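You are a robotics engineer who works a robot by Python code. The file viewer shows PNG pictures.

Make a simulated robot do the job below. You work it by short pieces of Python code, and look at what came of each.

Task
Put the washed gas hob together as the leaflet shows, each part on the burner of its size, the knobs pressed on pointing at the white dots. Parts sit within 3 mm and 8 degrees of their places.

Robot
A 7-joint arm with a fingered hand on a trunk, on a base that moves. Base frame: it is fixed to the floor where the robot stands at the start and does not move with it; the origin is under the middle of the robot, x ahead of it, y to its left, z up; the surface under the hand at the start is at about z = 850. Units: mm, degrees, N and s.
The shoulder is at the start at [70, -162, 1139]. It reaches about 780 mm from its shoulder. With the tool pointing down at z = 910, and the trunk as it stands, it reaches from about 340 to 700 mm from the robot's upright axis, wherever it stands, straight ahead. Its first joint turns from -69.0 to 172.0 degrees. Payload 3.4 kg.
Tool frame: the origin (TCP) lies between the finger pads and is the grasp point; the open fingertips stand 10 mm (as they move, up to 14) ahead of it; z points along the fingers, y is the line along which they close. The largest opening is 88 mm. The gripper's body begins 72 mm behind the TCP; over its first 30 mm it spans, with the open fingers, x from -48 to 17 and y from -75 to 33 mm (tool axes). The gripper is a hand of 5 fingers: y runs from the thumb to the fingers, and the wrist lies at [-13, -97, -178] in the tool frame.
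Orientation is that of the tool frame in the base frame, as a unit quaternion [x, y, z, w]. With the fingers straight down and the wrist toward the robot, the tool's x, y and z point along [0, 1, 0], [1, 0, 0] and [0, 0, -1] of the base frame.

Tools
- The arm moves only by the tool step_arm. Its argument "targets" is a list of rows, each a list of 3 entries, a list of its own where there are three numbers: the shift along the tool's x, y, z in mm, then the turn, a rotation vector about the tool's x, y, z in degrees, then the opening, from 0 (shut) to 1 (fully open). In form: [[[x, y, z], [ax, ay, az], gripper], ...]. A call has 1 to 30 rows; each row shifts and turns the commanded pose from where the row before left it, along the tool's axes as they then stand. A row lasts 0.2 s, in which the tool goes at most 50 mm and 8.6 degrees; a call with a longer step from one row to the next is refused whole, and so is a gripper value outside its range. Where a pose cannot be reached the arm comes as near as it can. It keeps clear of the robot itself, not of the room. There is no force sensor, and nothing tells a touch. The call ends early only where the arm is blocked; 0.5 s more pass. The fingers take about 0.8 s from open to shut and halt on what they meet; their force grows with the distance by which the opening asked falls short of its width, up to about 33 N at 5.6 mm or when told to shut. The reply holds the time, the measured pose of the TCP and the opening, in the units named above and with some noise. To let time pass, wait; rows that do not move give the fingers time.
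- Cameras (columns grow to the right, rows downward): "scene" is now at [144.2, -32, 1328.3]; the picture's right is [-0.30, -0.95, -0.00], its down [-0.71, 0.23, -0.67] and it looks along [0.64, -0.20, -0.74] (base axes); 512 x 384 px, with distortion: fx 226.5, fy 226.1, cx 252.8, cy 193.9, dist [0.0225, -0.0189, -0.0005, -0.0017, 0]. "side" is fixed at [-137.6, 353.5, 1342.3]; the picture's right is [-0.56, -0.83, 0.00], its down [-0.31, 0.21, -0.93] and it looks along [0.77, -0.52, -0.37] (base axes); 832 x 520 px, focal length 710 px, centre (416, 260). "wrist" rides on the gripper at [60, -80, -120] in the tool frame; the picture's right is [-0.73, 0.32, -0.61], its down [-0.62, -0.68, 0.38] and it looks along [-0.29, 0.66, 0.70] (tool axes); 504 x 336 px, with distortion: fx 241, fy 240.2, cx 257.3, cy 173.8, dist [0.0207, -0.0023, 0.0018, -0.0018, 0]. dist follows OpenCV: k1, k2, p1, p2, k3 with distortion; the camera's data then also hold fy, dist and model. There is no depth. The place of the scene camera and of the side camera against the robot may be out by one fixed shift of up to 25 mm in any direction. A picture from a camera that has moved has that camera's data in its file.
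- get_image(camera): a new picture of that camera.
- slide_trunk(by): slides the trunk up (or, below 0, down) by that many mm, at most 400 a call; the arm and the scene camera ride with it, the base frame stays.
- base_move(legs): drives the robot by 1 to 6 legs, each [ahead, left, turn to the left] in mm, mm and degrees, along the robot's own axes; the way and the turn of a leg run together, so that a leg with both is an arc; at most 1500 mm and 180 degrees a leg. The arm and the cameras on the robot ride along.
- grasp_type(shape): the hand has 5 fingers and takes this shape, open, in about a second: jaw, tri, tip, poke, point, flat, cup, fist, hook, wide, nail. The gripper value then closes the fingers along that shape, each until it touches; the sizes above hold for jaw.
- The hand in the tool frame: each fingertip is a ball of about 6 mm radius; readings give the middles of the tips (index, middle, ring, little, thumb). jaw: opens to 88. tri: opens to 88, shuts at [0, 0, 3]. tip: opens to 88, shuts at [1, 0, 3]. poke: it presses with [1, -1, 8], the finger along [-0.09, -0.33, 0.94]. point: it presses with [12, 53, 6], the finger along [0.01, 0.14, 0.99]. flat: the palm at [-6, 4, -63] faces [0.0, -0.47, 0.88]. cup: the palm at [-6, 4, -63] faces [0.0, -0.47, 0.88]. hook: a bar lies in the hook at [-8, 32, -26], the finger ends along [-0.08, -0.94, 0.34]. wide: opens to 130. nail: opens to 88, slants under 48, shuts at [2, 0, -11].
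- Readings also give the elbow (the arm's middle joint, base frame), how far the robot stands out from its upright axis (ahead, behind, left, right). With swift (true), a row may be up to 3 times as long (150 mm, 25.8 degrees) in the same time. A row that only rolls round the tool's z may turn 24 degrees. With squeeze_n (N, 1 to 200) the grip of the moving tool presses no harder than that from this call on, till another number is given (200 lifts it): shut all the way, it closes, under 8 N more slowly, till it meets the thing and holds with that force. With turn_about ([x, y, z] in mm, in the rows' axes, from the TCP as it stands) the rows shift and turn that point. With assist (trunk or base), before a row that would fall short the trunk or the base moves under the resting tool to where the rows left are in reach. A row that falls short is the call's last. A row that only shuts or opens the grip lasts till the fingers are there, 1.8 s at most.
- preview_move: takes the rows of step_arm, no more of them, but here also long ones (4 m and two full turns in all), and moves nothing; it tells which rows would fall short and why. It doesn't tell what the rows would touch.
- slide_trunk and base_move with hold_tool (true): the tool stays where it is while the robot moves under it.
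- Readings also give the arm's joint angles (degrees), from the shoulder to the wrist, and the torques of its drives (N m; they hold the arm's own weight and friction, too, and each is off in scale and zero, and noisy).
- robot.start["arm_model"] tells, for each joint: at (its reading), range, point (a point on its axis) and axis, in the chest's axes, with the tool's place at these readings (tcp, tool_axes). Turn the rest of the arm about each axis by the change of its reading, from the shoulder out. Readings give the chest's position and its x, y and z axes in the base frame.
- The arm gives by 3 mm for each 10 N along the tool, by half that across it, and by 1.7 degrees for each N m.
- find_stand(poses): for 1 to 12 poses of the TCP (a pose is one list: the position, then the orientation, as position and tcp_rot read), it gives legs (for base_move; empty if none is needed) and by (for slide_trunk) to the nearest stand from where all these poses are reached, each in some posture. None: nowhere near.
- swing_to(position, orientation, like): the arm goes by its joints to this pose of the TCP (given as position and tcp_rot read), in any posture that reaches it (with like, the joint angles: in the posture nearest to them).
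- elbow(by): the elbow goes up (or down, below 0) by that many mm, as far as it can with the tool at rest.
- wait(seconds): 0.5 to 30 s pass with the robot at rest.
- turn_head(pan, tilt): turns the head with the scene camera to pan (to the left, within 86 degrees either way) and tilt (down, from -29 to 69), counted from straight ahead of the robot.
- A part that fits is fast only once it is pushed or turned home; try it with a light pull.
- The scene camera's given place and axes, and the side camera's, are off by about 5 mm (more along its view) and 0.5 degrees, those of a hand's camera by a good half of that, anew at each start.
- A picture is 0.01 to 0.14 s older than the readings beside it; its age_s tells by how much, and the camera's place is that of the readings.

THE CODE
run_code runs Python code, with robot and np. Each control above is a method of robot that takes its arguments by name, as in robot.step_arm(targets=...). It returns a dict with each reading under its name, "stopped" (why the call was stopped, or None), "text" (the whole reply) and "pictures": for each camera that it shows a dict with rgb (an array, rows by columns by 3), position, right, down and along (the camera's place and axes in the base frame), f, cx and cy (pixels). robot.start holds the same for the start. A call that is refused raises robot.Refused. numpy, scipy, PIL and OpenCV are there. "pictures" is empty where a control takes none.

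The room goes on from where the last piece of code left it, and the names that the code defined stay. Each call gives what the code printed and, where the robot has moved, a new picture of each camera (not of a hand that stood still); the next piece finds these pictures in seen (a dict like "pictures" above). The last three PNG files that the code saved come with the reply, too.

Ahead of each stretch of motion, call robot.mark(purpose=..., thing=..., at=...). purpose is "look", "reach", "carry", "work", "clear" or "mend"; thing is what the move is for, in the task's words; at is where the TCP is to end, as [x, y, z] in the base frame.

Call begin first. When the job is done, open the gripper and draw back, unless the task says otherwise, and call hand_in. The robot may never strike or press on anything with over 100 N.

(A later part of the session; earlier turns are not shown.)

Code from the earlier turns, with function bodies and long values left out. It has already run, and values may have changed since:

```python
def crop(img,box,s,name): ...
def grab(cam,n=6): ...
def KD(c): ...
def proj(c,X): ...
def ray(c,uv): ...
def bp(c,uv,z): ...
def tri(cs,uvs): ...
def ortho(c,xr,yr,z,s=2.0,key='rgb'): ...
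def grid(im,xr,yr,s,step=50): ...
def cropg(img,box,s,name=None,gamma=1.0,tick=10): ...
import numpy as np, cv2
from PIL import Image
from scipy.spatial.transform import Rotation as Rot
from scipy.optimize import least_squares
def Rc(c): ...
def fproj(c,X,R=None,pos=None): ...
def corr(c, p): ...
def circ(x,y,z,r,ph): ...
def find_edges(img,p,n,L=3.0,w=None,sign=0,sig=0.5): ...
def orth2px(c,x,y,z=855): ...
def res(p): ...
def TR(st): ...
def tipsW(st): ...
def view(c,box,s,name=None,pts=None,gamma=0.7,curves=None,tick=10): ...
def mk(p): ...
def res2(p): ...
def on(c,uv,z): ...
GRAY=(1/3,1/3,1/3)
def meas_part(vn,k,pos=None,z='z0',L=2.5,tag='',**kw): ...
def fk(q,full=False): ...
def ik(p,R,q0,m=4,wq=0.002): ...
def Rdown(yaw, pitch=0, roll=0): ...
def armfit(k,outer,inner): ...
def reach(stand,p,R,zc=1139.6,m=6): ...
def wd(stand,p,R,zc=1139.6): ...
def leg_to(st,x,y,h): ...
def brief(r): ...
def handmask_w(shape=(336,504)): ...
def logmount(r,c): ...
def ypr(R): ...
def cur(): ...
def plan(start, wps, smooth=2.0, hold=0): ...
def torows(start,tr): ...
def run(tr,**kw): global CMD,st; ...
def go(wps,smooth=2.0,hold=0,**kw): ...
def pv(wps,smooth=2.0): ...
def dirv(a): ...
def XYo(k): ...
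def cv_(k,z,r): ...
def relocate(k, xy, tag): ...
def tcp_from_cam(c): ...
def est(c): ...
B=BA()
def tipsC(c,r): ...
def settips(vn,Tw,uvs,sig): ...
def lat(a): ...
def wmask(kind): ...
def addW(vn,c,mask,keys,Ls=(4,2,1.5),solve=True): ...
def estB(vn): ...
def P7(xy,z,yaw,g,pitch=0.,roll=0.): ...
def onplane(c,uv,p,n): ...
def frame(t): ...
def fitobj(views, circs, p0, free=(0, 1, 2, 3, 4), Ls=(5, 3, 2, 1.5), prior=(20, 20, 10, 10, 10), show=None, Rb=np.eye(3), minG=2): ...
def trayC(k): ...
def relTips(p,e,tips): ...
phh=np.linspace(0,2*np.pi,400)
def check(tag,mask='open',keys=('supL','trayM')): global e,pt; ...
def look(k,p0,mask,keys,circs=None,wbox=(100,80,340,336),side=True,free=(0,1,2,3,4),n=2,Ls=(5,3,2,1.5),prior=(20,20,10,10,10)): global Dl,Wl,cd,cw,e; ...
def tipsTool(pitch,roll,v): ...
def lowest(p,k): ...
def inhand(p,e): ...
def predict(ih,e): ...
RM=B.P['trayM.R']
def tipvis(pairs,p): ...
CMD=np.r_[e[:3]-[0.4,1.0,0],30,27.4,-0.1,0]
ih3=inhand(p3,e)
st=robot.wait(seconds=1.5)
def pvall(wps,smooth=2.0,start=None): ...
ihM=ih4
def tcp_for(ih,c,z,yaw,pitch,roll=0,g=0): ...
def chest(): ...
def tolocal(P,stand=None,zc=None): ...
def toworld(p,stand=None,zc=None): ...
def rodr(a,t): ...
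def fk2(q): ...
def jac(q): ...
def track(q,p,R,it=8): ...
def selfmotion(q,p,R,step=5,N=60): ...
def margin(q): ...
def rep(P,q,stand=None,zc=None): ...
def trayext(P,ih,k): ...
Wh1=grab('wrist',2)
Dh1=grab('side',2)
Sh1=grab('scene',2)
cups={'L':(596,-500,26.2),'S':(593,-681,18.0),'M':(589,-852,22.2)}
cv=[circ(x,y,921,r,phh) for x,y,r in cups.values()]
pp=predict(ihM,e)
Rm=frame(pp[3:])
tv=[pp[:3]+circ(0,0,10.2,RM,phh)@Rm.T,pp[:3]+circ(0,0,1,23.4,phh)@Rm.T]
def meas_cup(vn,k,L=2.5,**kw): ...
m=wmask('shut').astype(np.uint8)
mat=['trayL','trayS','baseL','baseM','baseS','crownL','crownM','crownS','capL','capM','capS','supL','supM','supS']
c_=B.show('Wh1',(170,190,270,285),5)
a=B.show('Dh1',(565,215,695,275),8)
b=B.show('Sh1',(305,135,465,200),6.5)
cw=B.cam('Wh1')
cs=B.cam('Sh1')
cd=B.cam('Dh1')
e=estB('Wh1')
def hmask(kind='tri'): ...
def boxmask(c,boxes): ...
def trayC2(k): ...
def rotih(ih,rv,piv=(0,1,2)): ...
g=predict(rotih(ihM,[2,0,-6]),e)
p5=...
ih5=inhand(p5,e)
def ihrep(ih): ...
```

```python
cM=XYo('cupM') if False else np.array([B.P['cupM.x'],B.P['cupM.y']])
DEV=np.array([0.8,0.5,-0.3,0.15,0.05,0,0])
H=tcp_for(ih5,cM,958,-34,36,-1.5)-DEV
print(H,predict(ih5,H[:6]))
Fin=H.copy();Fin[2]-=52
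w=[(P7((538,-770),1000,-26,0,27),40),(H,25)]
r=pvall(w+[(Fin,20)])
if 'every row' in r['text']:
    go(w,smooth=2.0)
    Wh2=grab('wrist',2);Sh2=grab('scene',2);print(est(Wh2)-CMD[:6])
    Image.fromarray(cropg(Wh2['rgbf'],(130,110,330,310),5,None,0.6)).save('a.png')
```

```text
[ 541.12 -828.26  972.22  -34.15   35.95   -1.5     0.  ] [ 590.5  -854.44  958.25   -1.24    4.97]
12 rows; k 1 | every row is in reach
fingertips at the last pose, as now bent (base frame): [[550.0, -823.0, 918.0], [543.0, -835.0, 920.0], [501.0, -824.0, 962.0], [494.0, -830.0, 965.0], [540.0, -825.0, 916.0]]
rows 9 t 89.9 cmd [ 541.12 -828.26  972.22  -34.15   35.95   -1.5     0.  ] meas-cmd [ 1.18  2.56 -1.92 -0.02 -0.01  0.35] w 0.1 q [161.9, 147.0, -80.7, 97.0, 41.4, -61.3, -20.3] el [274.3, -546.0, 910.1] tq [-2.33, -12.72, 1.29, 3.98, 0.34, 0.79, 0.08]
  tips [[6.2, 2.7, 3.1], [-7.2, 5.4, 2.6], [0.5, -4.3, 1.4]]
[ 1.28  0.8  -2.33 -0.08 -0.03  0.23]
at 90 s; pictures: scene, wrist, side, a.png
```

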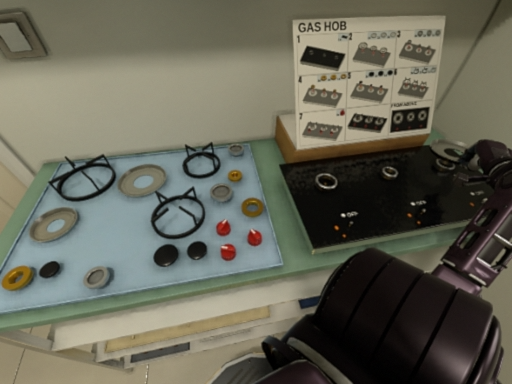

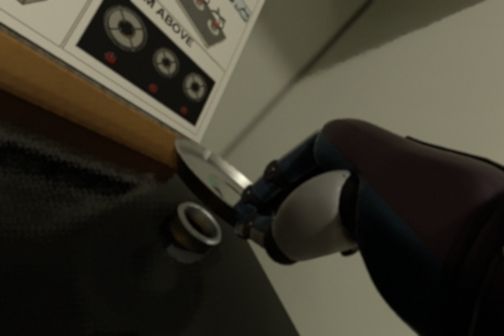

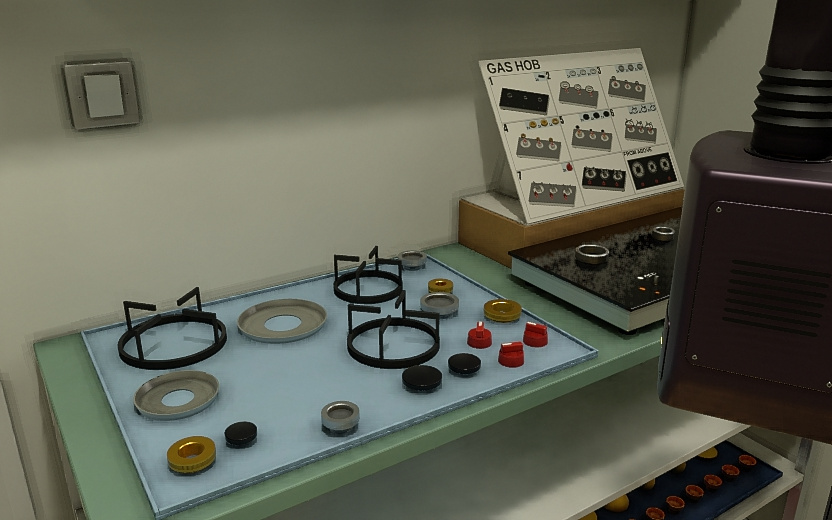

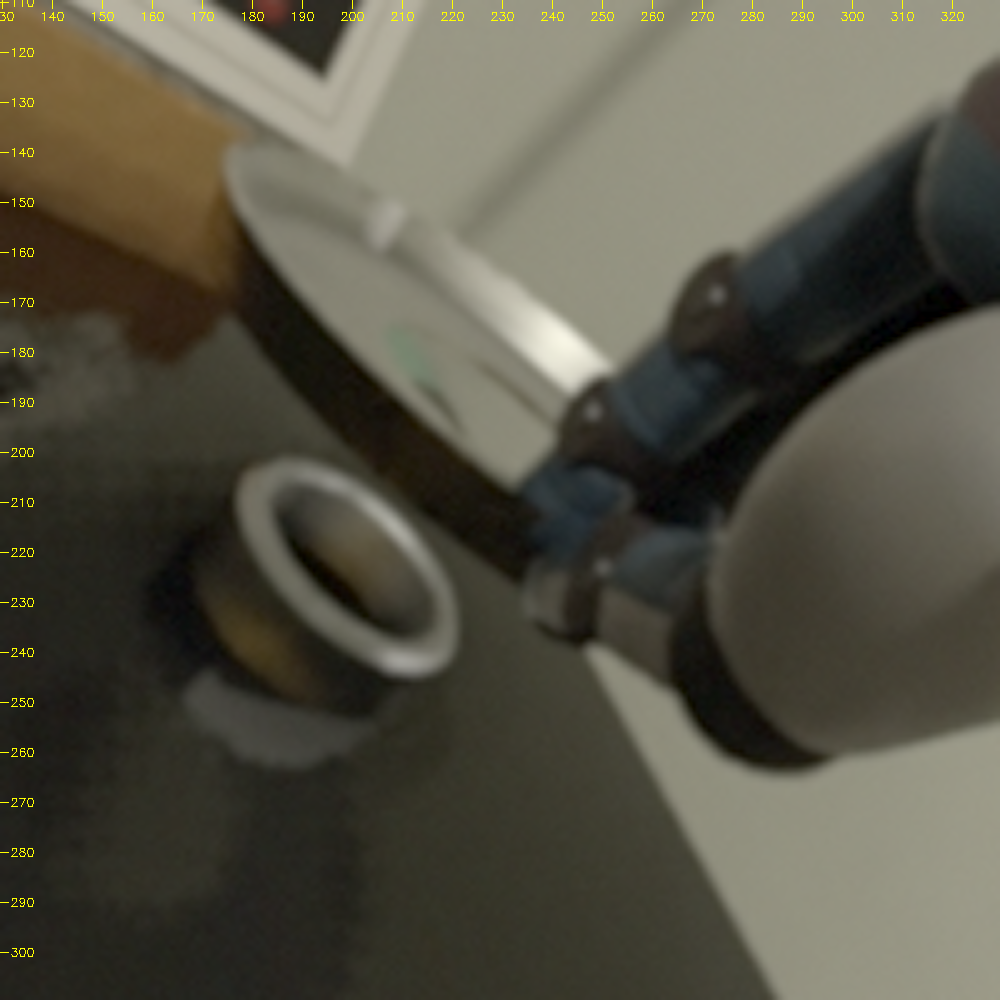

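```python
m=hmask().astype(np.uint8)
B.addview('Wh2',Wh2,'wrist',0.6,0.08);B.V['Wh2']['mask']=m>0
for L in (4,2.5,1.5):
    meas_cup('Wh2','M',L);B.solve(it=2,verbose=False)
B.pp('cupM','zc','vWh2')
cw=B.cam('Wh2');e=estB('Wh2');cs=B.fix(Sh2,'sc2')
g=predict(ih5,e)
def trayC3(k):return [(B.P['ht'],B.P[k+'.R'],'all',None,0),(0.,B.P[k+'.R']-4.5,'near',None,0)]
p6=fitobj([(cw,hmask(),.4)],trayC3('trayM'),g,Ls=(3,2,1.5),prior=(2,2,2,4,4),show=[((160,120,280,270),7,'a.png')])
ih6=inhand(p6,e);ihrep(ih6);print(g,e-CMD[:6])
B.show('Wh2',(160,185,240,265),8,'b.png')
cM=np.array([B.P['cupM.x'],B.P['cupM.y']]);print('tray-cup',p6[:2]-cM)
qn=np.array(st['joint angles'])
Fin=CMD.copy();Fin[2]-=50
p_,R_=tolocal(Fin);S=selfmotion(qn,p_,R_,step=4)
for q in S[margin(S)>-1]:print(q.round(),toworld(fk2(q)[2][[3,5]]).round().tolist())
```

```text
zc=921.1(0.5) cupM.x=591.1(0.7) cupM.y=-853.3(1.0) cupM.R=23.9(0.2) cupM.r=17.1(0.1) vWh2.0=0.31(0.48) vWh2.1=-0.36(0.45) vWh2.2=0.13(0.57) vWh2.3=0.03(0.07) vWh2.4=0.02(0.08) vWh2.5=0.00(0.08)
fit [ 587.81 -851.3   957.19   -0.38    5.57] n 85 med 0.44 sd [2.35 1.48 0.97 0.26 0.36]
in hand [ 6.1 33.4 40.4] |v| 52.7 rel pitch 40.3 rel roll 2.2 TCP r,h 52.0 8.9
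[ 591.96 -853.81  956.48   -1.05    4.84] [ 1.46  0.65 -1.8  -0.08  0.    0.23]
tray-cup [-3.3   1.98]
[  77.  134. -120.   91.  -44.  -26.  150.] [[199.0, -640.0, 1170.0], [384.0, -734.0, 1010.0]]
[  79.  134. -120.   91.  -42.  -25.  147.] [[194.0, -640.0, 1165.0], [384.0, -734.0, 1010.0]]
[  81.  135. -119.   91.  -41.  -24.  144.] [[190.0, -640.0, 1159.0], [384.0, -734.0, 1010.0]]
[  82.  136. -119.   91.  -39.  -23.  141.] [[186.0, -639.0, 1154.0], [384.0, -734.0, 1010.0]]
[  84.  136. -119.   91.  -38.  -22.  138.] [[183.0, -639.0, 1149.0], [384.0, -734.0, 1010.0]]
[  85.  137. -118.   91.  -36.  -21.  135.] [[180.0, -638.0, 1144.0], [384.0, -734.0, 1010.0]]
[  87.  138. -118.   91.  -34.  -20.  132.] [[177.0, -637.0, 1139.0], [384.0, -734.0, 1010.0]]
[  88.  138. -117.   91.  -32.  -19.  129.] [[175.0, -637.0, 1135.0], [384.0, -734.0, 1010.0]]
[  89.  139. -117.   91.  -30.  -19.  125.] [[172.0, -636.0, 1130.0], [384.0, -734.0, 1010.0]]
[  90.  139. -117.   91.  -28.  -18.  122.] [[170.0, -635.0, 1126.0], [384.0, -734.0, 1010.0]]
[  91.  139. -116.   91.  -26.  -18.  119.] [[169.0, -635.0, 1122.0], [384.0, -734.0, 1010.0]]
[  93.  140. -116.   91.  -24.  -17.  116.] [[167.0, -634.0, 1118.0], [384.0, -734.0, 1010.0]]
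[  94.  140. -116.   91.  -22.  -17.  113.] [[165.0, -633.0, 1114.0], [384.0, -734.0, 1010.0]]
[  95.  140. -115.   91.  -20.  -16.  110.] [[164.0, -633.0, 1111.0], [384.0, -734.0, 1010.0]]
[  95.  141. -115.   91.  -18.  -16.  107.] [[163.0, -632.0, 1107.0], [384.0, -734.0, 1010.0]]
[  96.  141. -115.   91.  -15.  -16.  103.] [[162.0, -631.0, 1104.0], [384.0, -734.0, 1010.0]]
[  97.  141. -114.   91.  -13.  -16.  100.] [[160.0, -630.0, 1100.0], [384.0, -734.0, 1010.0]]
[  98.  142. -114.   91.  -11.  -16.   97.] [[159.0, -630.0, 1097.0], [384.0, -734.0, 1010.0]]
[  99.  142. -114.   91.   -8.  -15.   94.] [[159.0, -629.0, 1094.0], [384.0, -734.0, 1010.0]]
[ 100.  142. -114.   91.   -6.  -15.   91.] [[158.0, -628.0, 1090.0], [384.0, -734.0, 1010.0]]
[ 101.  143. -113.   91.   -4.  -15.   88.] [[157.0, -627.0, 1087.0], [384.0, -734.0, 1010.0]]
[ 101.  143. -113.   91.   -2.  -15.   85.] [[156.0, -627.0, 1084.0], [384.0, -734.0, 1010.0]]
[ 102.  143. -113.   91.    1.  -15.   82.] [[156.0, -626.0, 1081.0], [384.0, -734.0, 1010.0]]
[ 103.  143. -112.   91.    3.  -15.   78.] [[155.0, -625.0, 1077.0], [384.0, -734.0, 1010.0]]
[ 104.  144. -112.   91.    5.  -15.   75.] [[155.0, -624.0, 1074.0], [384.0, -734.0, 1010.0]]
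[ 105.  144. -112.   91.    8.  -15.   72.] [[154.0, -623.0, 1071.0], [384.0, -734.0, 1010.0]]
[ 105.  144. -111.   91.   10.  -15.   69.] [[154.0, -622.0, 1068.0], [384.0, -734.0, 1010.0]]
[ 106.  145. -111.   91.   12.  -16.   66.] [[153.0, -621.0, 1064.0], [384.0, -734.0, 1010.0]]
[ 107.  145. -111.   91.   15.  -16.   63.] [[153.0, -620.0, 1061.0], [384.0, -734.0, 1010.0]]
[ 108.  145. -110.   91.   17.  -16.   60.] [[153.0, -619.0, 1057.0], [384.0, -734.0, 1010.0]]
[ 109.  145. -110.   91.   19.  -16.   57.] [[153.0, -618.0, 1054.0], [384.0, -734.0, 1010.0]]
[ 110.  146. -109.   91.   21.  -17.   53.] [[153.0, -617.0, 1050.0], [384.0, -734.0, 1010.0]]
[ 111.  146. -109.   91.   24.  -17.   50.] [[153.0, -615.0, 1046.0], [384.0, -734.0, 1010.0]]
[ 112.  146. -108.   91.   26.  -18.   47.] [[153.0, -614.0, 1042.0], [384.0, -734.0, 1010.0]]
[ 113.  146. -108.   91.   28.  -18.   44.] [[153.0, -613.0, 1038.0], [384.0, -734.0, 1010.0]]
[ 114.  147. -107.   91.   30.  -19.   41.] [[153.0, -611.0, 1033.0], [384.0, -734.0, 1010.0]]
[ 115.  147. -107.   91.   32.  -19.   38.] [[154.0, -609.0, 1029.0], [384.0, -734.0, 1010.0]]
[ 116.  147. -106.   91.   34.  -20.   35.] [[154.0, -608.0, 1024.0], [384.0, -734.0, 1010.0]]
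[ 118.  148. -106.   91.   36.  -21.   31.] [[155.0, -606.0, 1019.0], [384.0, -734.0, 1010.0]]
[ 119.  148. -105.   91.   37.  -21.   28.] [[156.0, -604.0, 1014.0], [384.0, -734.0, 1010.0]]
at 90 s; pictures: a.png, b.png
```

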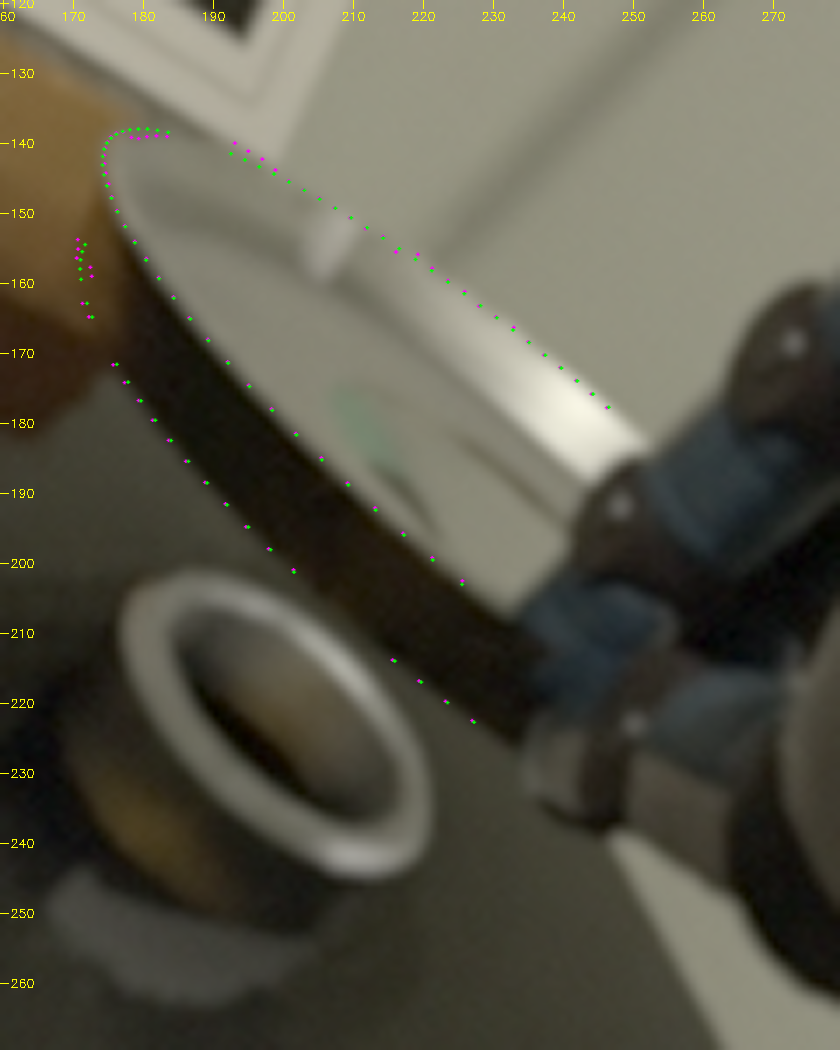

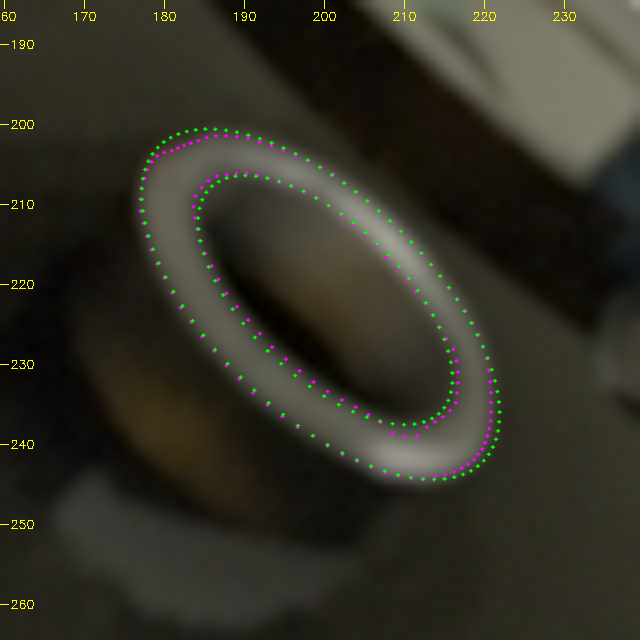

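```python
def fitheld(views,circs,ih0,e,rh,sd=(0.3,0.4),Ls=(3,2,1.5),show=None,prior=(5,5,5,5,5),minG=2):
    p=predict(ih0,e);p0=p.copy()
    X=lambda p,z,r,ph:p[:3]+circ(0,0,z,r,ph)@frame(p[3:]).T
    for L in Ls:
        ob=[]
        for c,mask,sig in views:
            for z,r,side,w,sign in circs:
                N=int(np.clip(np.pi*r*c['f']/np.linalg.norm(p[:3]-c['position']),16,120));ph=np.arange(N)*2*np.pi/N
                P=X(p,z,r,ph);u=X(p,z,r+1,ph)-P;v=c['position']-P;cs=(u*v).sum(1)/np.linalg.norm(v,axis=1)
                ph=ph[{'all':cs>-9,'near':cs>0.2,'far':cs<-0.03}[side]]
                if len(ph)<2:continue
                a=fproj(c,X(p,z,r,ph));t=fproj(c,X(p,z,r,ph+.01))-a;n=np.c_[t[:,1],-t[:,0]]/(np.linalg.norm(t,axis=1,keepdims=True)+1e-12)
                n*=np.sign((n*(fproj(c,X(p,z,r+.5,ph))-a)).sum(1))[:,None]
                q,g,ok=find_edges(c.get('rgbf',c['rgb'].astype(np.float32)),a,n,L,w,sign);ok&=g>minG
                if mask is not None: ok&=~mask[np.clip(a[:,1].round().astype(int),0,mask.shape[0]-1),np.clip(a[:,0].round().astype(int),0,mask.shape[1]-1)]
                if ok.sum()>1:ob.append((c,z,r,ph[ok],q[ok],n[ok],sig))
        def f(pp):
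            t=(e[:3]-pp[:3])@frame(pp[3:]);cons=(np.array([np.hypot(*t[:2]),t[2]])-rh)/np.array(sd)
            return np.concatenate([((fproj(c,X(pp,z,r,ph))-q)*n).sum(1)/sig for c,z,r,ph,q,n,sig in ob]+[(pp-p0)/np.array(prior)*2]+[cons]*6)
        s=least_squares(f,p,loss='cauchy',f_scale=1.5);p=s.x
    print('fit',p,'n',len(s.fun),'med',np.median(np.abs(s.fun)).round(2))
    for i,(box,sc,name) in enumerate(show or []):
        c=views[i][0];im=cropg(c.get('rgbf',c['rgb']),box,sc,None,0.6);f2=lambda q:(np.array(q)-box[:2]+.5)*sc-.5
        for cc,z,r,ph,q,n,sig in ob:
            if cc is not c:continue
            for a,b in zip(f2(fproj(c,X(p,z,r,ph))),f2(q)):
                cv2.circle(im,(int(b[0]*16),int(b[1]*16)),20,(255,0,255),-1,cv2.LINE_AA,4);cv2.circle(im,(int(a[0]*16),int(a[1]*16)),20,(0,255,0),-1,cv2.LINE_AA,4)
        Image.fromarray(im).save(name)
    return p
p6=fitheld([(cw,hmask(),.4)],trayC3('trayM'),ih5,e,(56.9,10.25),show=[((160,120,280,270),7,'a.png')])
ih6=inhand(p6,e);ihrep(ih6);print('tray-cup',p6[:2]-cM)
q=qn
for dz in (0,-15,-30,-50):
    Fin=CMD.copy();Fin[2]+=dz;p_,R_=tolocal(Fin);q,er=track(q,p_,R_,20);S=selfmotion(q,p_,R_,step=3,N=25)
    print(dz)
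    for qq in S[::4]:print('  ',qq.round(),toworld(fk2(qq)[2][3]).round().tolist(),margin(qq).round())
r=pvall([(Fin,8)]);print(st['trunk travel left (down, up)'],st['chest position'])
```

```text
fit [ 591.82 -853.96  955.63   -0.5     5.24] n 97 med 0.71
in hand [ 6.2 36.3 44.5] |v| 57.8 rel pitch 40.0 rel roll 2.1 TCP r,h 56.8 10.5
tray-cup [ 0.71 -0.68]
0
   [116. 147. -97.  95.  44. -28.  24.] [155.0, -610.0, 1030.0] 0.0
   [122. 148. -95.  95.  47. -33.  16.] [163.0, -602.0, 1007.0] -1.0
   [129. 148. -92.  95.  48. -38.   8.] [176.0, -593.0, 983.0] -1.0
   [136. 148. -90.  95.  48. -43.   0.] [193.0, -583.0, 961.0] -1.0
   [144. 148. -87.  95.  47. -49.  -7.] [215.0, -572.0, 942.0] -1.0
   [152. 147. -84.  95.  45. -54. -13.] [239.0, -560.0, 926.0] -0.0
   [159. 146. -81.  95.  43. -59. -20.] [267.0, -549.0, 916.0] 1.0
   [167. 145. -78.  95.  40. -64. -26.] [296.0, -538.0, 910.0] 2.0
   [175. 144. -76.  95.  37. -69. -33.] [325.0, -527.0, 909.0] -5.0
   [183. 142. -73.  95.  33. -73. -39.] [355.0, -518.0, 913.0] -13.0
   [190. 140. -71.  95.  29. -77. -46.] [383.0, -510.0, 923.0] -20.0
   [198. 138. -70.  95.  24. -81. -53.] [410.0, -504.0, 936.0] -28.0
   [206. 136. -68.  95.  20. -83. -59.] [434.0, -499.0, 954.0] -36.0
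-15
   [118. 148. -99.  94.  43. -27.  23.] [156.0, -607.0, 1021.0] -1.0
   [124. 148. -97.  94.  46. -31.  15.] [164.0, -599.0, 999.0] -1.0
   [131. 149. -94.  94.  47. -36.   7.] [176.0, -589.0, 976.0] -2.0
   [138. 149. -91.  94.  48. -41.  -1.] [193.0, -578.0, 955.0] -2.0
   [145. 149. -88.  94.  47. -47.  -8.] [213.0, -567.0, 936.0] -2.0
   [152. 149. -85.  94.  46. -52. -15.] [238.0, -555.0, 921.0] -2.0
   [160. 148. -82.  94.  43. -57. -22.] [265.0, -543.0, 910.0] -1.0
   [168. 147. -79.  94.  41. -62. -28.] [294.0, -532.0, 904.0] 0.0
   [175. 145. -76.  94.  37. -67. -35.] [323.0, -521.0, 903.0] -5.0
   [183. 144. -73.  94.  34. -72. -41.] [353.0, -512.0, 908.0] -13.0
   [191. 142. -71.  94.  30. -76. -48.] [381.0, -505.0, 917.0] -21.0
   [198. 139. -69.  94.  25. -79. -54.] [408.0, -499.0, 931.0] -28.0
   [206. 137. -67.  94.  21. -82. -61.] [432.0, -495.0, 948.0] -36.0
-30
   [ 120.  148. -101.   93.   42.  -26.   23.] [157.0, -603.0, 1012.0] -1.0
   [126. 149. -99.  93.  45. -30.  14.] [165.0, -595.0, 991.0] -2.0
   [132. 150. -96.  93.  47. -34.   5.] [176.0, -585.0, 970.0] -3.0
   [139. 150. -93.  93.  48. -39.  -2.] [193.0, -574.0, 949.0] -3.0
   [146. 150. -89.  93.  47. -45. -10.] [213.0, -562.0, 931.0] -3.0
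   [153. 150. -86.  93.  46. -50. -17.] [237.0, -549.0, 916.0] -3.0
   [161. 149. -82.  93.  44. -55. -23.] [263.0, -537.0, 905.0] -2.0
   [168. 148. -79.  93.  41. -60. -30.] [292.0, -526.0, 899.0] -1.0
   [176. 147. -76.  93.  38. -65. -36.] [321.0, -516.0, 898.0] -6.0
   [183. 145. -73.  93.  35. -70. -43.] [351.0, -507.0, 903.0] -13.0
   [191. 143. -70.  93.  31. -74. -49.] [379.0, -499.0, 912.0] -21.0
   [198. 141. -68.  93.  26. -77. -56.] [406.0, -494.0, 926.0] -28.0
   [206. 138. -66.  93.  22. -80. -63.] [431.0, -491.0, 943.0] -36.0
-50
   [ 122.  149. -103.   91.   41.  -24.   21.] [160.0, -598.0, 1000.0] -2.0
   [ 128.  150. -101.   91.   45.  -27.   12.] [167.0, -590.0, 982.0] -3.0
   [134. 151. -98.  91.  47. -32.   3.] [178.0, -579.0, 961.0] -4.0
   [140. 151. -95.  91.  48. -37.  -5.] [193.0, -568.0, 942.0] -4.0
   [147. 151. -91.  91.  48. -42. -12.] [212.0, -555.0, 924.0] -4.0
   [154. 151. -87.  91.  47. -47. -19.] [235.0, -543.0, 909.0] -4.0
   [161. 151. -83.  91.  45. -52. -26.] [261.0, -530.0, 899.0] -4.0
   [169. 150. -80.  91.  43. -58. -32.] [289.0, -519.0, 893.0] -3.0
   [176. 148. -76.  91.  40. -63. -39.] [318.0, -509.0, 892.0] -6.0
   [183. 147. -73.  91.  36. -67. -45.] [348.0, -500.0, 897.0] -13.0
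   [190. 145. -69.  91.  32. -71. -52.] [376.0, -493.0, 906.0] -20.0
   [198. 142. -66.  91.  28. -75. -59.] [403.0, -488.0, 919.0] -28.0
   [205. 140. -64.  91.  23. -78. -65.] [428.0, -486.0, 937.0] -35.0
9 rows; k 1 | would fall short: row 4, 5, 6, 7, 9 (row 4: joint 1, 2 at its end (1 is at the shoulder); short by 8.0 mm and 0.0 degrees; another posture of the arm reaches the last pose; with assist the robot looks for a place from which the rows are in reach)
fingertips at the last pose, as now bent (base frame): [[550.0, -823.0, 920.0], [543.0, -835.0, 922.0], [501.0, -824.0, 964.0], [494.0, -830.0, 967.0], [540.0, -825.0, 918.0]]
[-625.0, 315.0] [105.4, -236.9, 1138.7]
at 90 s; pictures: scene, wrist, side, a.png
```

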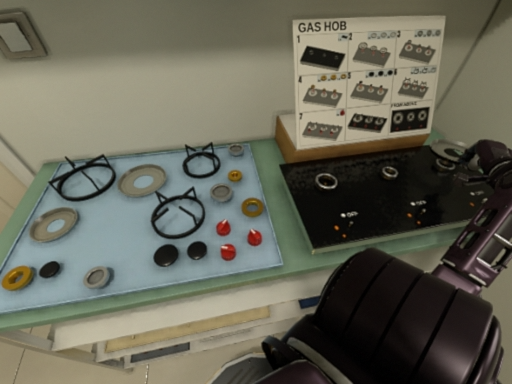

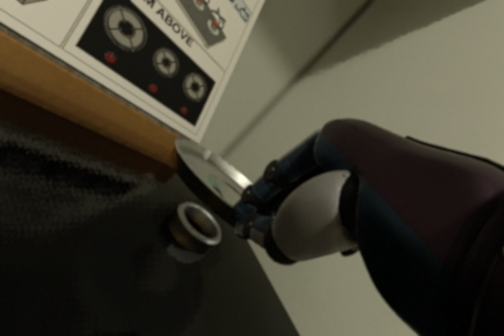

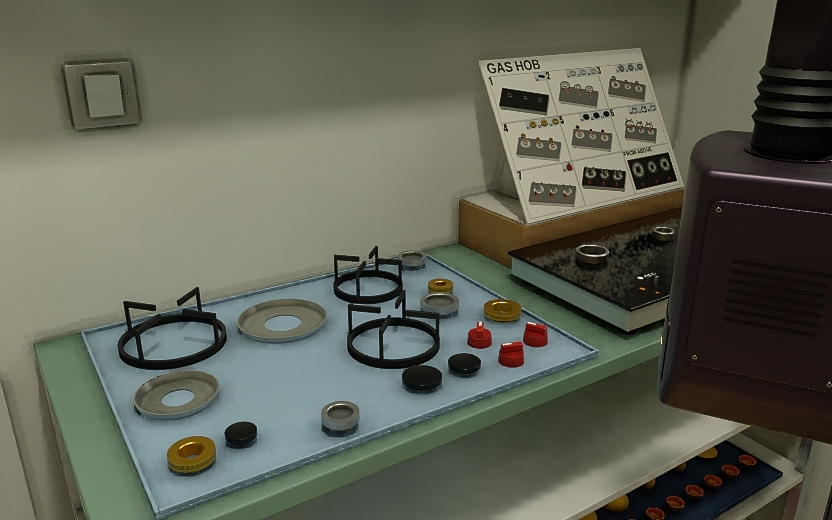

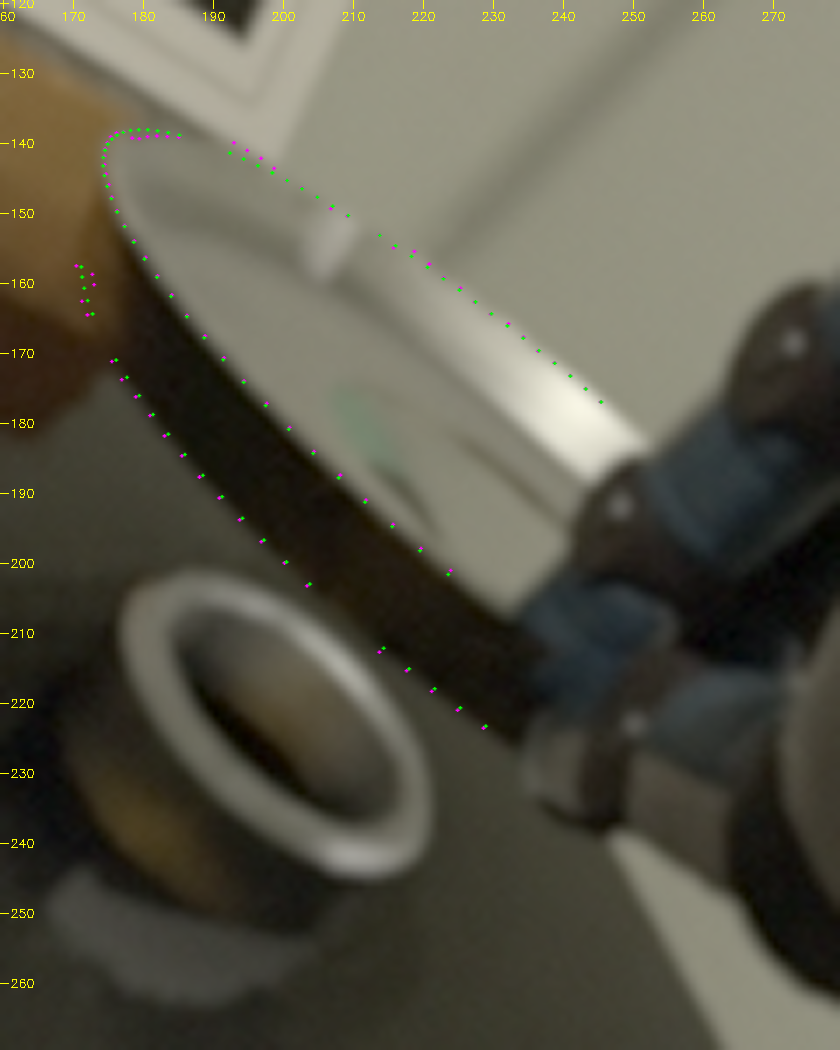

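```python
DEV=np.r_[e-CMD[:6],0]
H=tcp_for(ih6,cM,928.5,-45,37.5,-1.8)-DEV
Fin=H.copy();Fin[2]-=24
mid=tcp_for(ih6,cM,945,-41,37,-1.7)-DEV
w=[(mid,10),(H,8)]
r=pvall(w+[(Fin,6)],smooth=1)
if 'every row' in r['text']:
    go(w,smooth=1.0)
    Wh3=grab('wrist',2);Sh3=grab('scene',2);e=est(Wh3);print(e-CMD[:6])
    cw=B.fix(Wh3,'wrist');cs=B.fix(Sh3,'sc2')
    p7=fitheld([(cw,hmask(),.4)],trayC3('trayM'),ih6,e,(56.9,10.25))
    ih7=inhand(p7,e);ihrep(ih7);print('tray-cup',p7[:2]-cM)
    cv=[circ(*cM,921.1,23,phh),p7[:3]+circ(0,0,2,24,phh)@frame(p7[3:]).T,p7[:3]+circ(0,0,10.2,RM,phh)@frame(p7[3:]).T,circ(*cM,906,23,phh)]
    a=view(cw,(160,125,270,255),7,None,gamma=0.5,curves=cv);b=view(cw,(160,125,270,255),7,None,gamma=0.5)
    Image.fromarray(np.hstack([a,b])).save('a.png')
    view(cs,(405,125,495,190),11,'b.png',gamma=0.55,curves=cv)
```

```text
9 rows; k 1 | would fall short: row 2, 3, 4, 5, 7, 8 (row 2: joint 1, 2 at its end (1 is at the shoulder); short by 10.0 mm and 4.0 degrees; another posture of the arm reaches the last pose; with assist the robot looks for a place from which the rows are in reach)
fingertips at the last pose, as now bent (base frame): [[555.0, -814.0, 918.0], [546.0, -825.0, 919.0], [507.0, -805.0, 960.0], [499.0, -810.0, 964.0], [545.0, -815.0, 915.0]]
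at 90 s; pictures: scene, wrist, side
```

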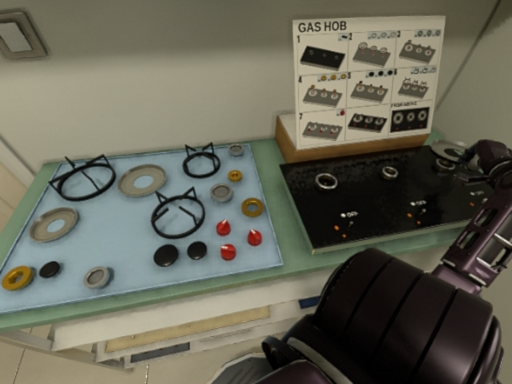

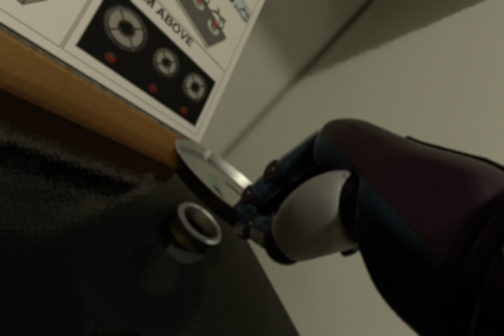

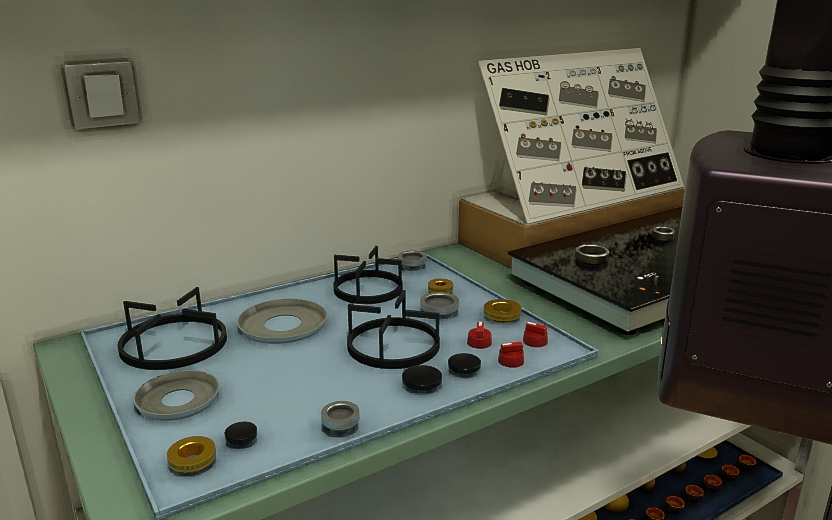

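```python
for yaw in (-40,-34,-28,-22,-16):
  for pit in (33,36,39):
    P=tcp_for(ih6,cM,906,yaw,pit,-1.8);p_,R_=tolocal(P);q,er=track(qn,p_,R_,30);S=selfmotion(q,p_,R_,step=3,N=25)
    S=S[S[:,0]>125];m=margin(S);i=m.argmax()
    print(yaw,pit,m[i].round(1),S[i].round(),toworld(fk2(S[i])[2][[3,5]]).round().tolist())
```

```text
-40 33 -0.7 [ 125.  148. -103.   95.   28.  -35.   33.] [[170.0, -598.0, 993.0], [403.0, -715.0, 1020.0]]
-40 36 -2.4 [ 127.  149. -104.   96.   24.  -31.   34.] [[167.0, -590.0, 983.0], [398.0, -712.0, 1008.0]]
-40 39 -4.4 [ 131.  151. -104.   96.   22.  -29.   33.] [[167.0, -580.0, 967.0], [394.0, -709.0, 995.0]]
-34 33 -1.0 [ 125.  148. -101.   91.   45.  -30.   14.] [[169.0, -597.0, 993.0], [390.0, -736.0, 1020.0]]
-34 36 -2.3 [ 125.  149. -103.   91.   42.  -25.   17.] [[163.0, -594.0, 990.0], [385.0, -733.0, 1008.0]]
-34 39 -3.5 [ 126.  150. -104.   91.   39.  -21.   19.] [[159.0, -589.0, 986.0], [380.0, -731.0, 995.0]]
-28 33 1.2 [167. 146. -76.  86.  48. -64. -39.] [[294.0, -536.0, 908.0], [378.0, -758.0, 1020.0]]
-28 36 0.0 [170. 147. -75.  86.  50. -63. -43.] [[298.0, -527.0, 902.0], [373.0, -755.0, 1008.0]]
-28 39 -1.5 [170. 149. -75.  85.  53. -60. -47.] [[296.0, -521.0, 896.0], [369.0, -753.0, 995.0]]
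-22 33 4.0 [164. 143. -74.  79.  55. -67. -47.] [[290.0, -551.0, 921.0], [369.0, -780.0, 1020.0]]
-22 36 2.9 [167. 144. -72.  79.  57. -66. -51.] [[294.0, -543.0, 915.0], [364.0, -779.0, 1008.0]]
-22 39 1.6 [167. 145. -72.  79.  61. -64. -54.] [[292.0, -538.0, 910.0], [359.0, -777.0, 995.0]]
-16 33 7.6 [162. 139. -70.  71.  61. -71. -55.] [[292.0, -565.0, 937.0], [363.0, -804.0, 1020.0]]
-16 36 6.3 [163. 141. -70.  71.  64. -69. -58.] [[290.0, -561.0, 931.0], [358.0, -803.0, 1008.0]]
-16 39 5.3 [165. 141. -68.  70.  66. -69. -62.] [[294.0, -555.0, 926.0], [353.0, -802.0, 995.0]]
at 90 s; pictures: none, as the robot has not moved
```

```python
H=tcp_for(ih6,cM,928.5,-20,37,-1.8)-DEV
Fin=H.copy();Fin[2]-=24
mid=tcp_for(ih6,cM,947,-25,36.5,-1.7)-DEV
w=[(mid,10),(H,8)]
r=pvall(w+[(Fin,6)],smooth=1)
def chk(k,ih,rh,cc,rc,rhole,sbox=None):
    global e,cw,cs,Wl,Sl
    Wl=grab('wrist',2);Sl=grab('scene',2);e=est(Wl);print('dev',e-CMD[:6])
    cw=B.fix(Wl,'wrist');cs=B.fix(Sl,'sc2')
    p=fitheld([(cw,hmask(),.4)],trayC3(k),ih,e,rh)
    ih=inhand(p,e);ihrep(ih);print('tray-cup',p[:2]-cc)
    cv=[circ(*cc,921.1,rc,phh),p[:3]+circ(0,0,2,rhole,phh)@frame(p[3:]).T,p[:3]+circ(0,0,10.2,B.P[k+'.R'],phh)@frame(p[3:]).T,circ(*cc,906,rc,phh)]
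    a=view(cw,(155,120,270,255),7,None,gamma=0.5,curves=cv);b=view(cw,(155,120,270,255),7,None,gamma=0.5)
    Image.fromarray(np.hstack([a,b])).save('a.png')
    u=fproj(cs,p[:3])[0].astype(int)
    view(cs,(u[0]-45,u[1]-32,min(u[0]+45,512),u[1]+32),11,'b.png',gamma=0.55,curves=cv)
    return p,ih
if 'every row' in r['text']:
    go(w,smooth=1.0)
    p7,ih7=chk('trayM',ih6,(56.9,10.25),cM,23,24)
```

```text
9 rows; k 1 | every row is in reach
fingertips at the last pose, as now bent (base frame): [[543.0, -833.0, 918.0], [540.0, -847.0, 920.0], [495.0, -845.0, 961.0], [490.0, -853.0, 965.0], [534.0, -838.0, 916.0]]
rows 5 t 91.2 cmd [ 535.24 -840.31  944.13  -19.92   37.     -2.03    0.  ] meas-cmd [ 1.46  2.61 -2.13 -0.13  0.06  0.39] w 0.1 q [153.3, 145.5, -77.5, 81.3, 68.0, -58.4, -43.0] el [247.6, -566.6, 927.8] tq [-3.67, -12.49, 1.93, 3.91, 0.59, 0.51, 0.08]
  tips [[6.6, 2.5, 2.4], [-7.2, 5.4, 2.6], [0.5, -4.3, 1.4]]
dev [ 1.02  1.33 -3.11 -0.15  0.07  0.46]
fit [ 590.89 -851.8   927.14   -2.05    3.99] n 97 med 0.49
in hand [ 7.1 36.2 44.5] |v| 57.8 rel pitch 40.1 rel roll 1.7 TCP r,h 56.8 10.5
tray-cup [-0.23  1.49]
at 91 s; pictures: scene, wrist, side, a.png, b.png
```

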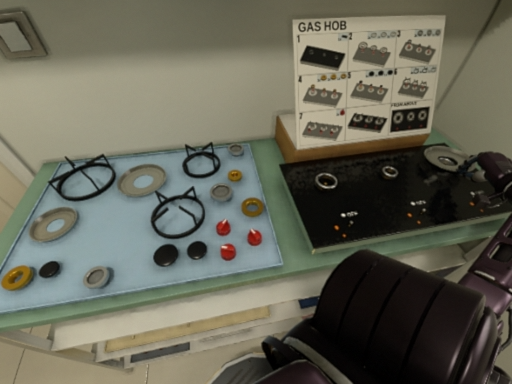

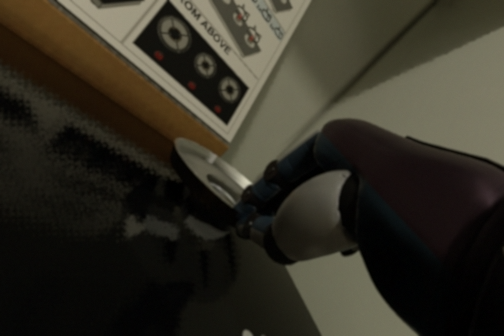

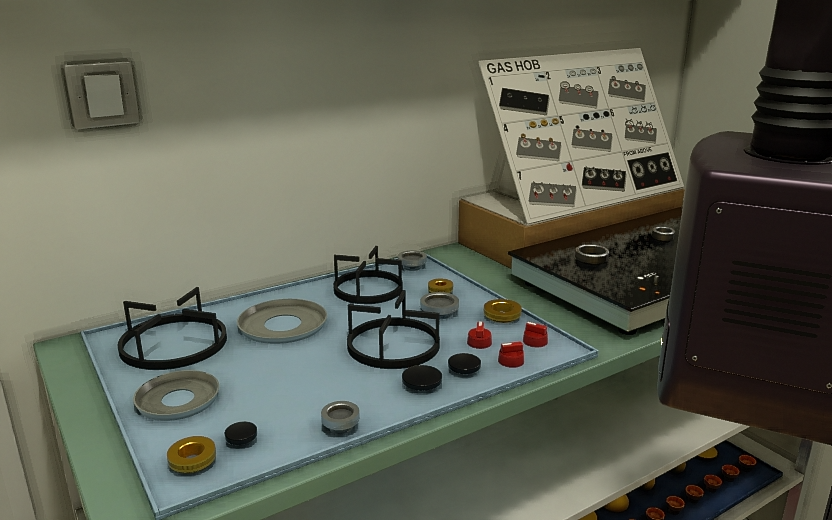

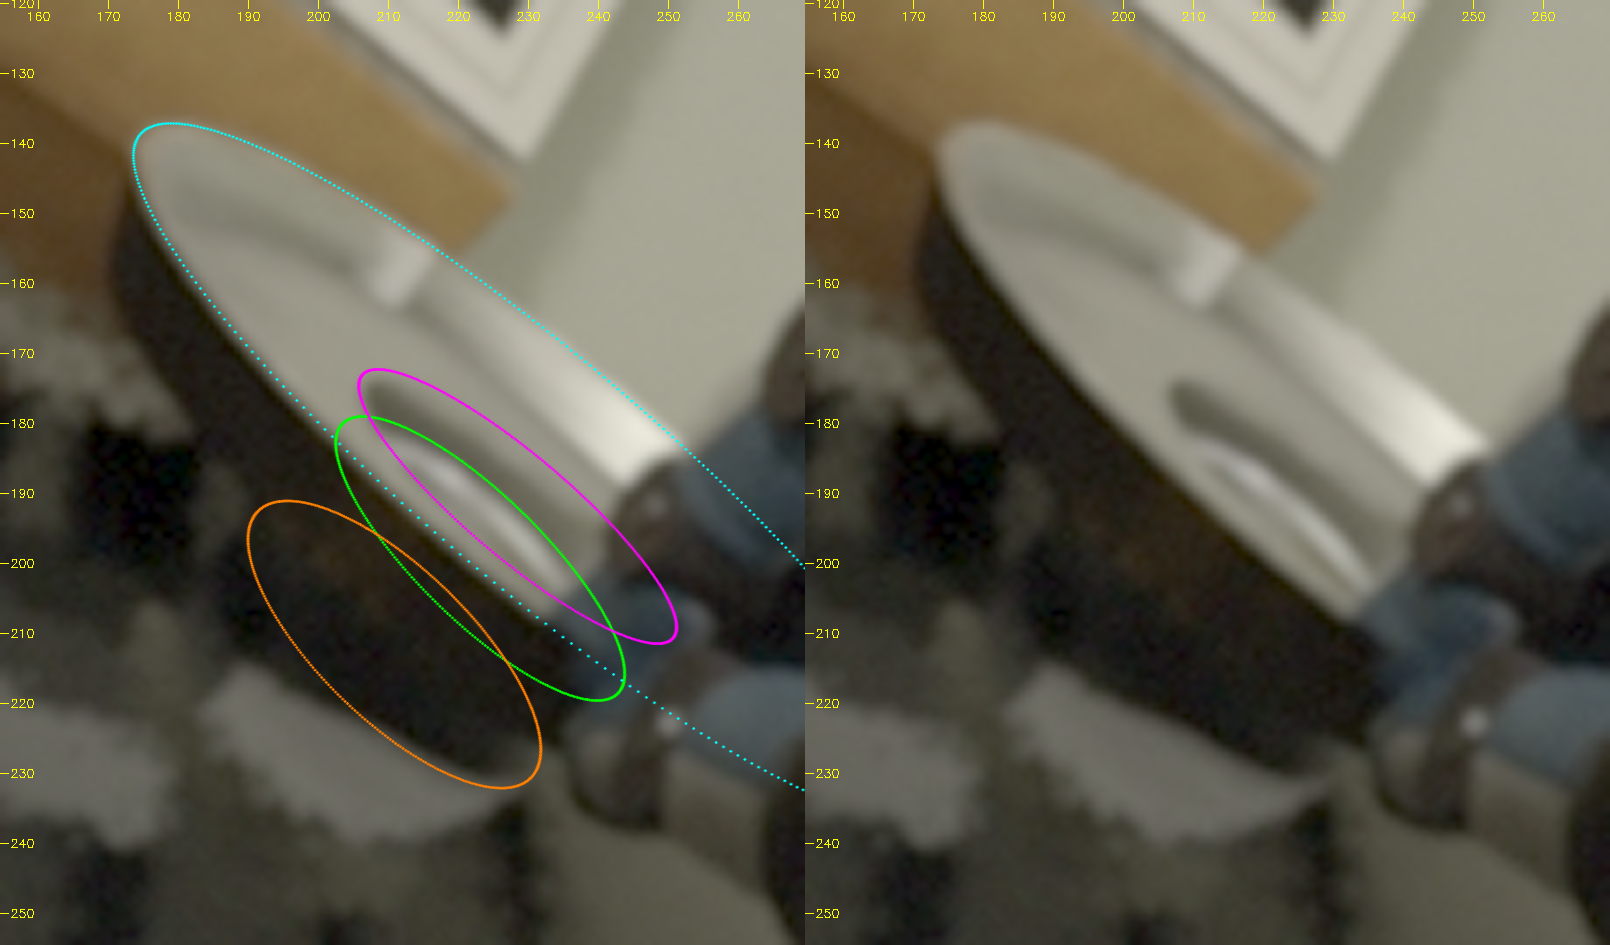

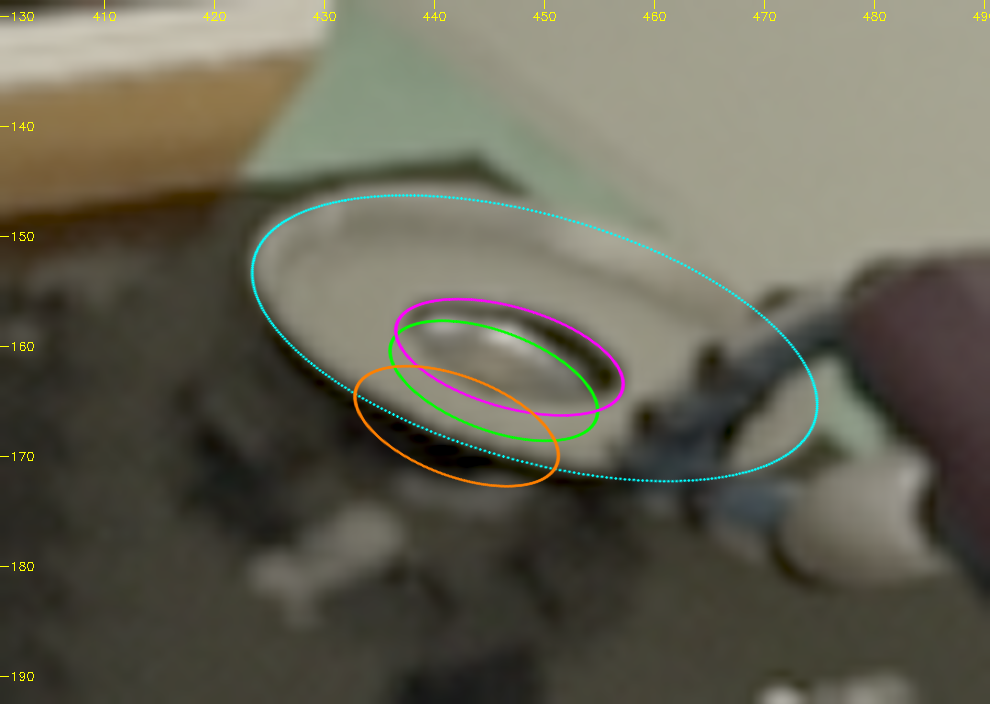

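```python
H=CMD.copy();H[:2]-=p7[:2]-cM;H[0]-=0.3;H[2]-=2
H2=H.copy();H2[2]-=10
go([(H,4),(H2,5)],smooth=0.8)
p8,ih8=chk('trayM',ih7,(56.9,10.25),cM,23,24)
```

```text
rows 4 t 92.8 cmd [ 535.17 -841.8   932.13  -19.92   37.     -2.03    0.  ] meas-cmd [ 1.63  2.8  -2.33 -0.01  0.1   0.45] w 0.1 q [153.8, 146.1, -77.9, 79.9, 69.0, -57.5, -45.3] el [247.5, -562.9, 923.6] tq [-3.96, -11.37, 2.68, 3.77, 0.46, 0.48, 0.01]
  tips [[6.6, 2.5, 2.4], [-7.2, 5.4, 2.6], [0.5, -4.3, 1.4]]
dev [ 0.76  1.36 -0.72 -0.09  0.16  0.4 ]
fit [ 591.   -852.48  918.57   -1.72    2.7 ] n 91 med 0.36
in hand [ 7.9 36.9 43.8] |v| 57.8 rel pitch 39.1 rel roll 0.9 TCP r,h 56.8 10.6
tray-cup [-0.12  0.81]
at 93 s; pictures: scene, wrist, side, a.png, b.png
```

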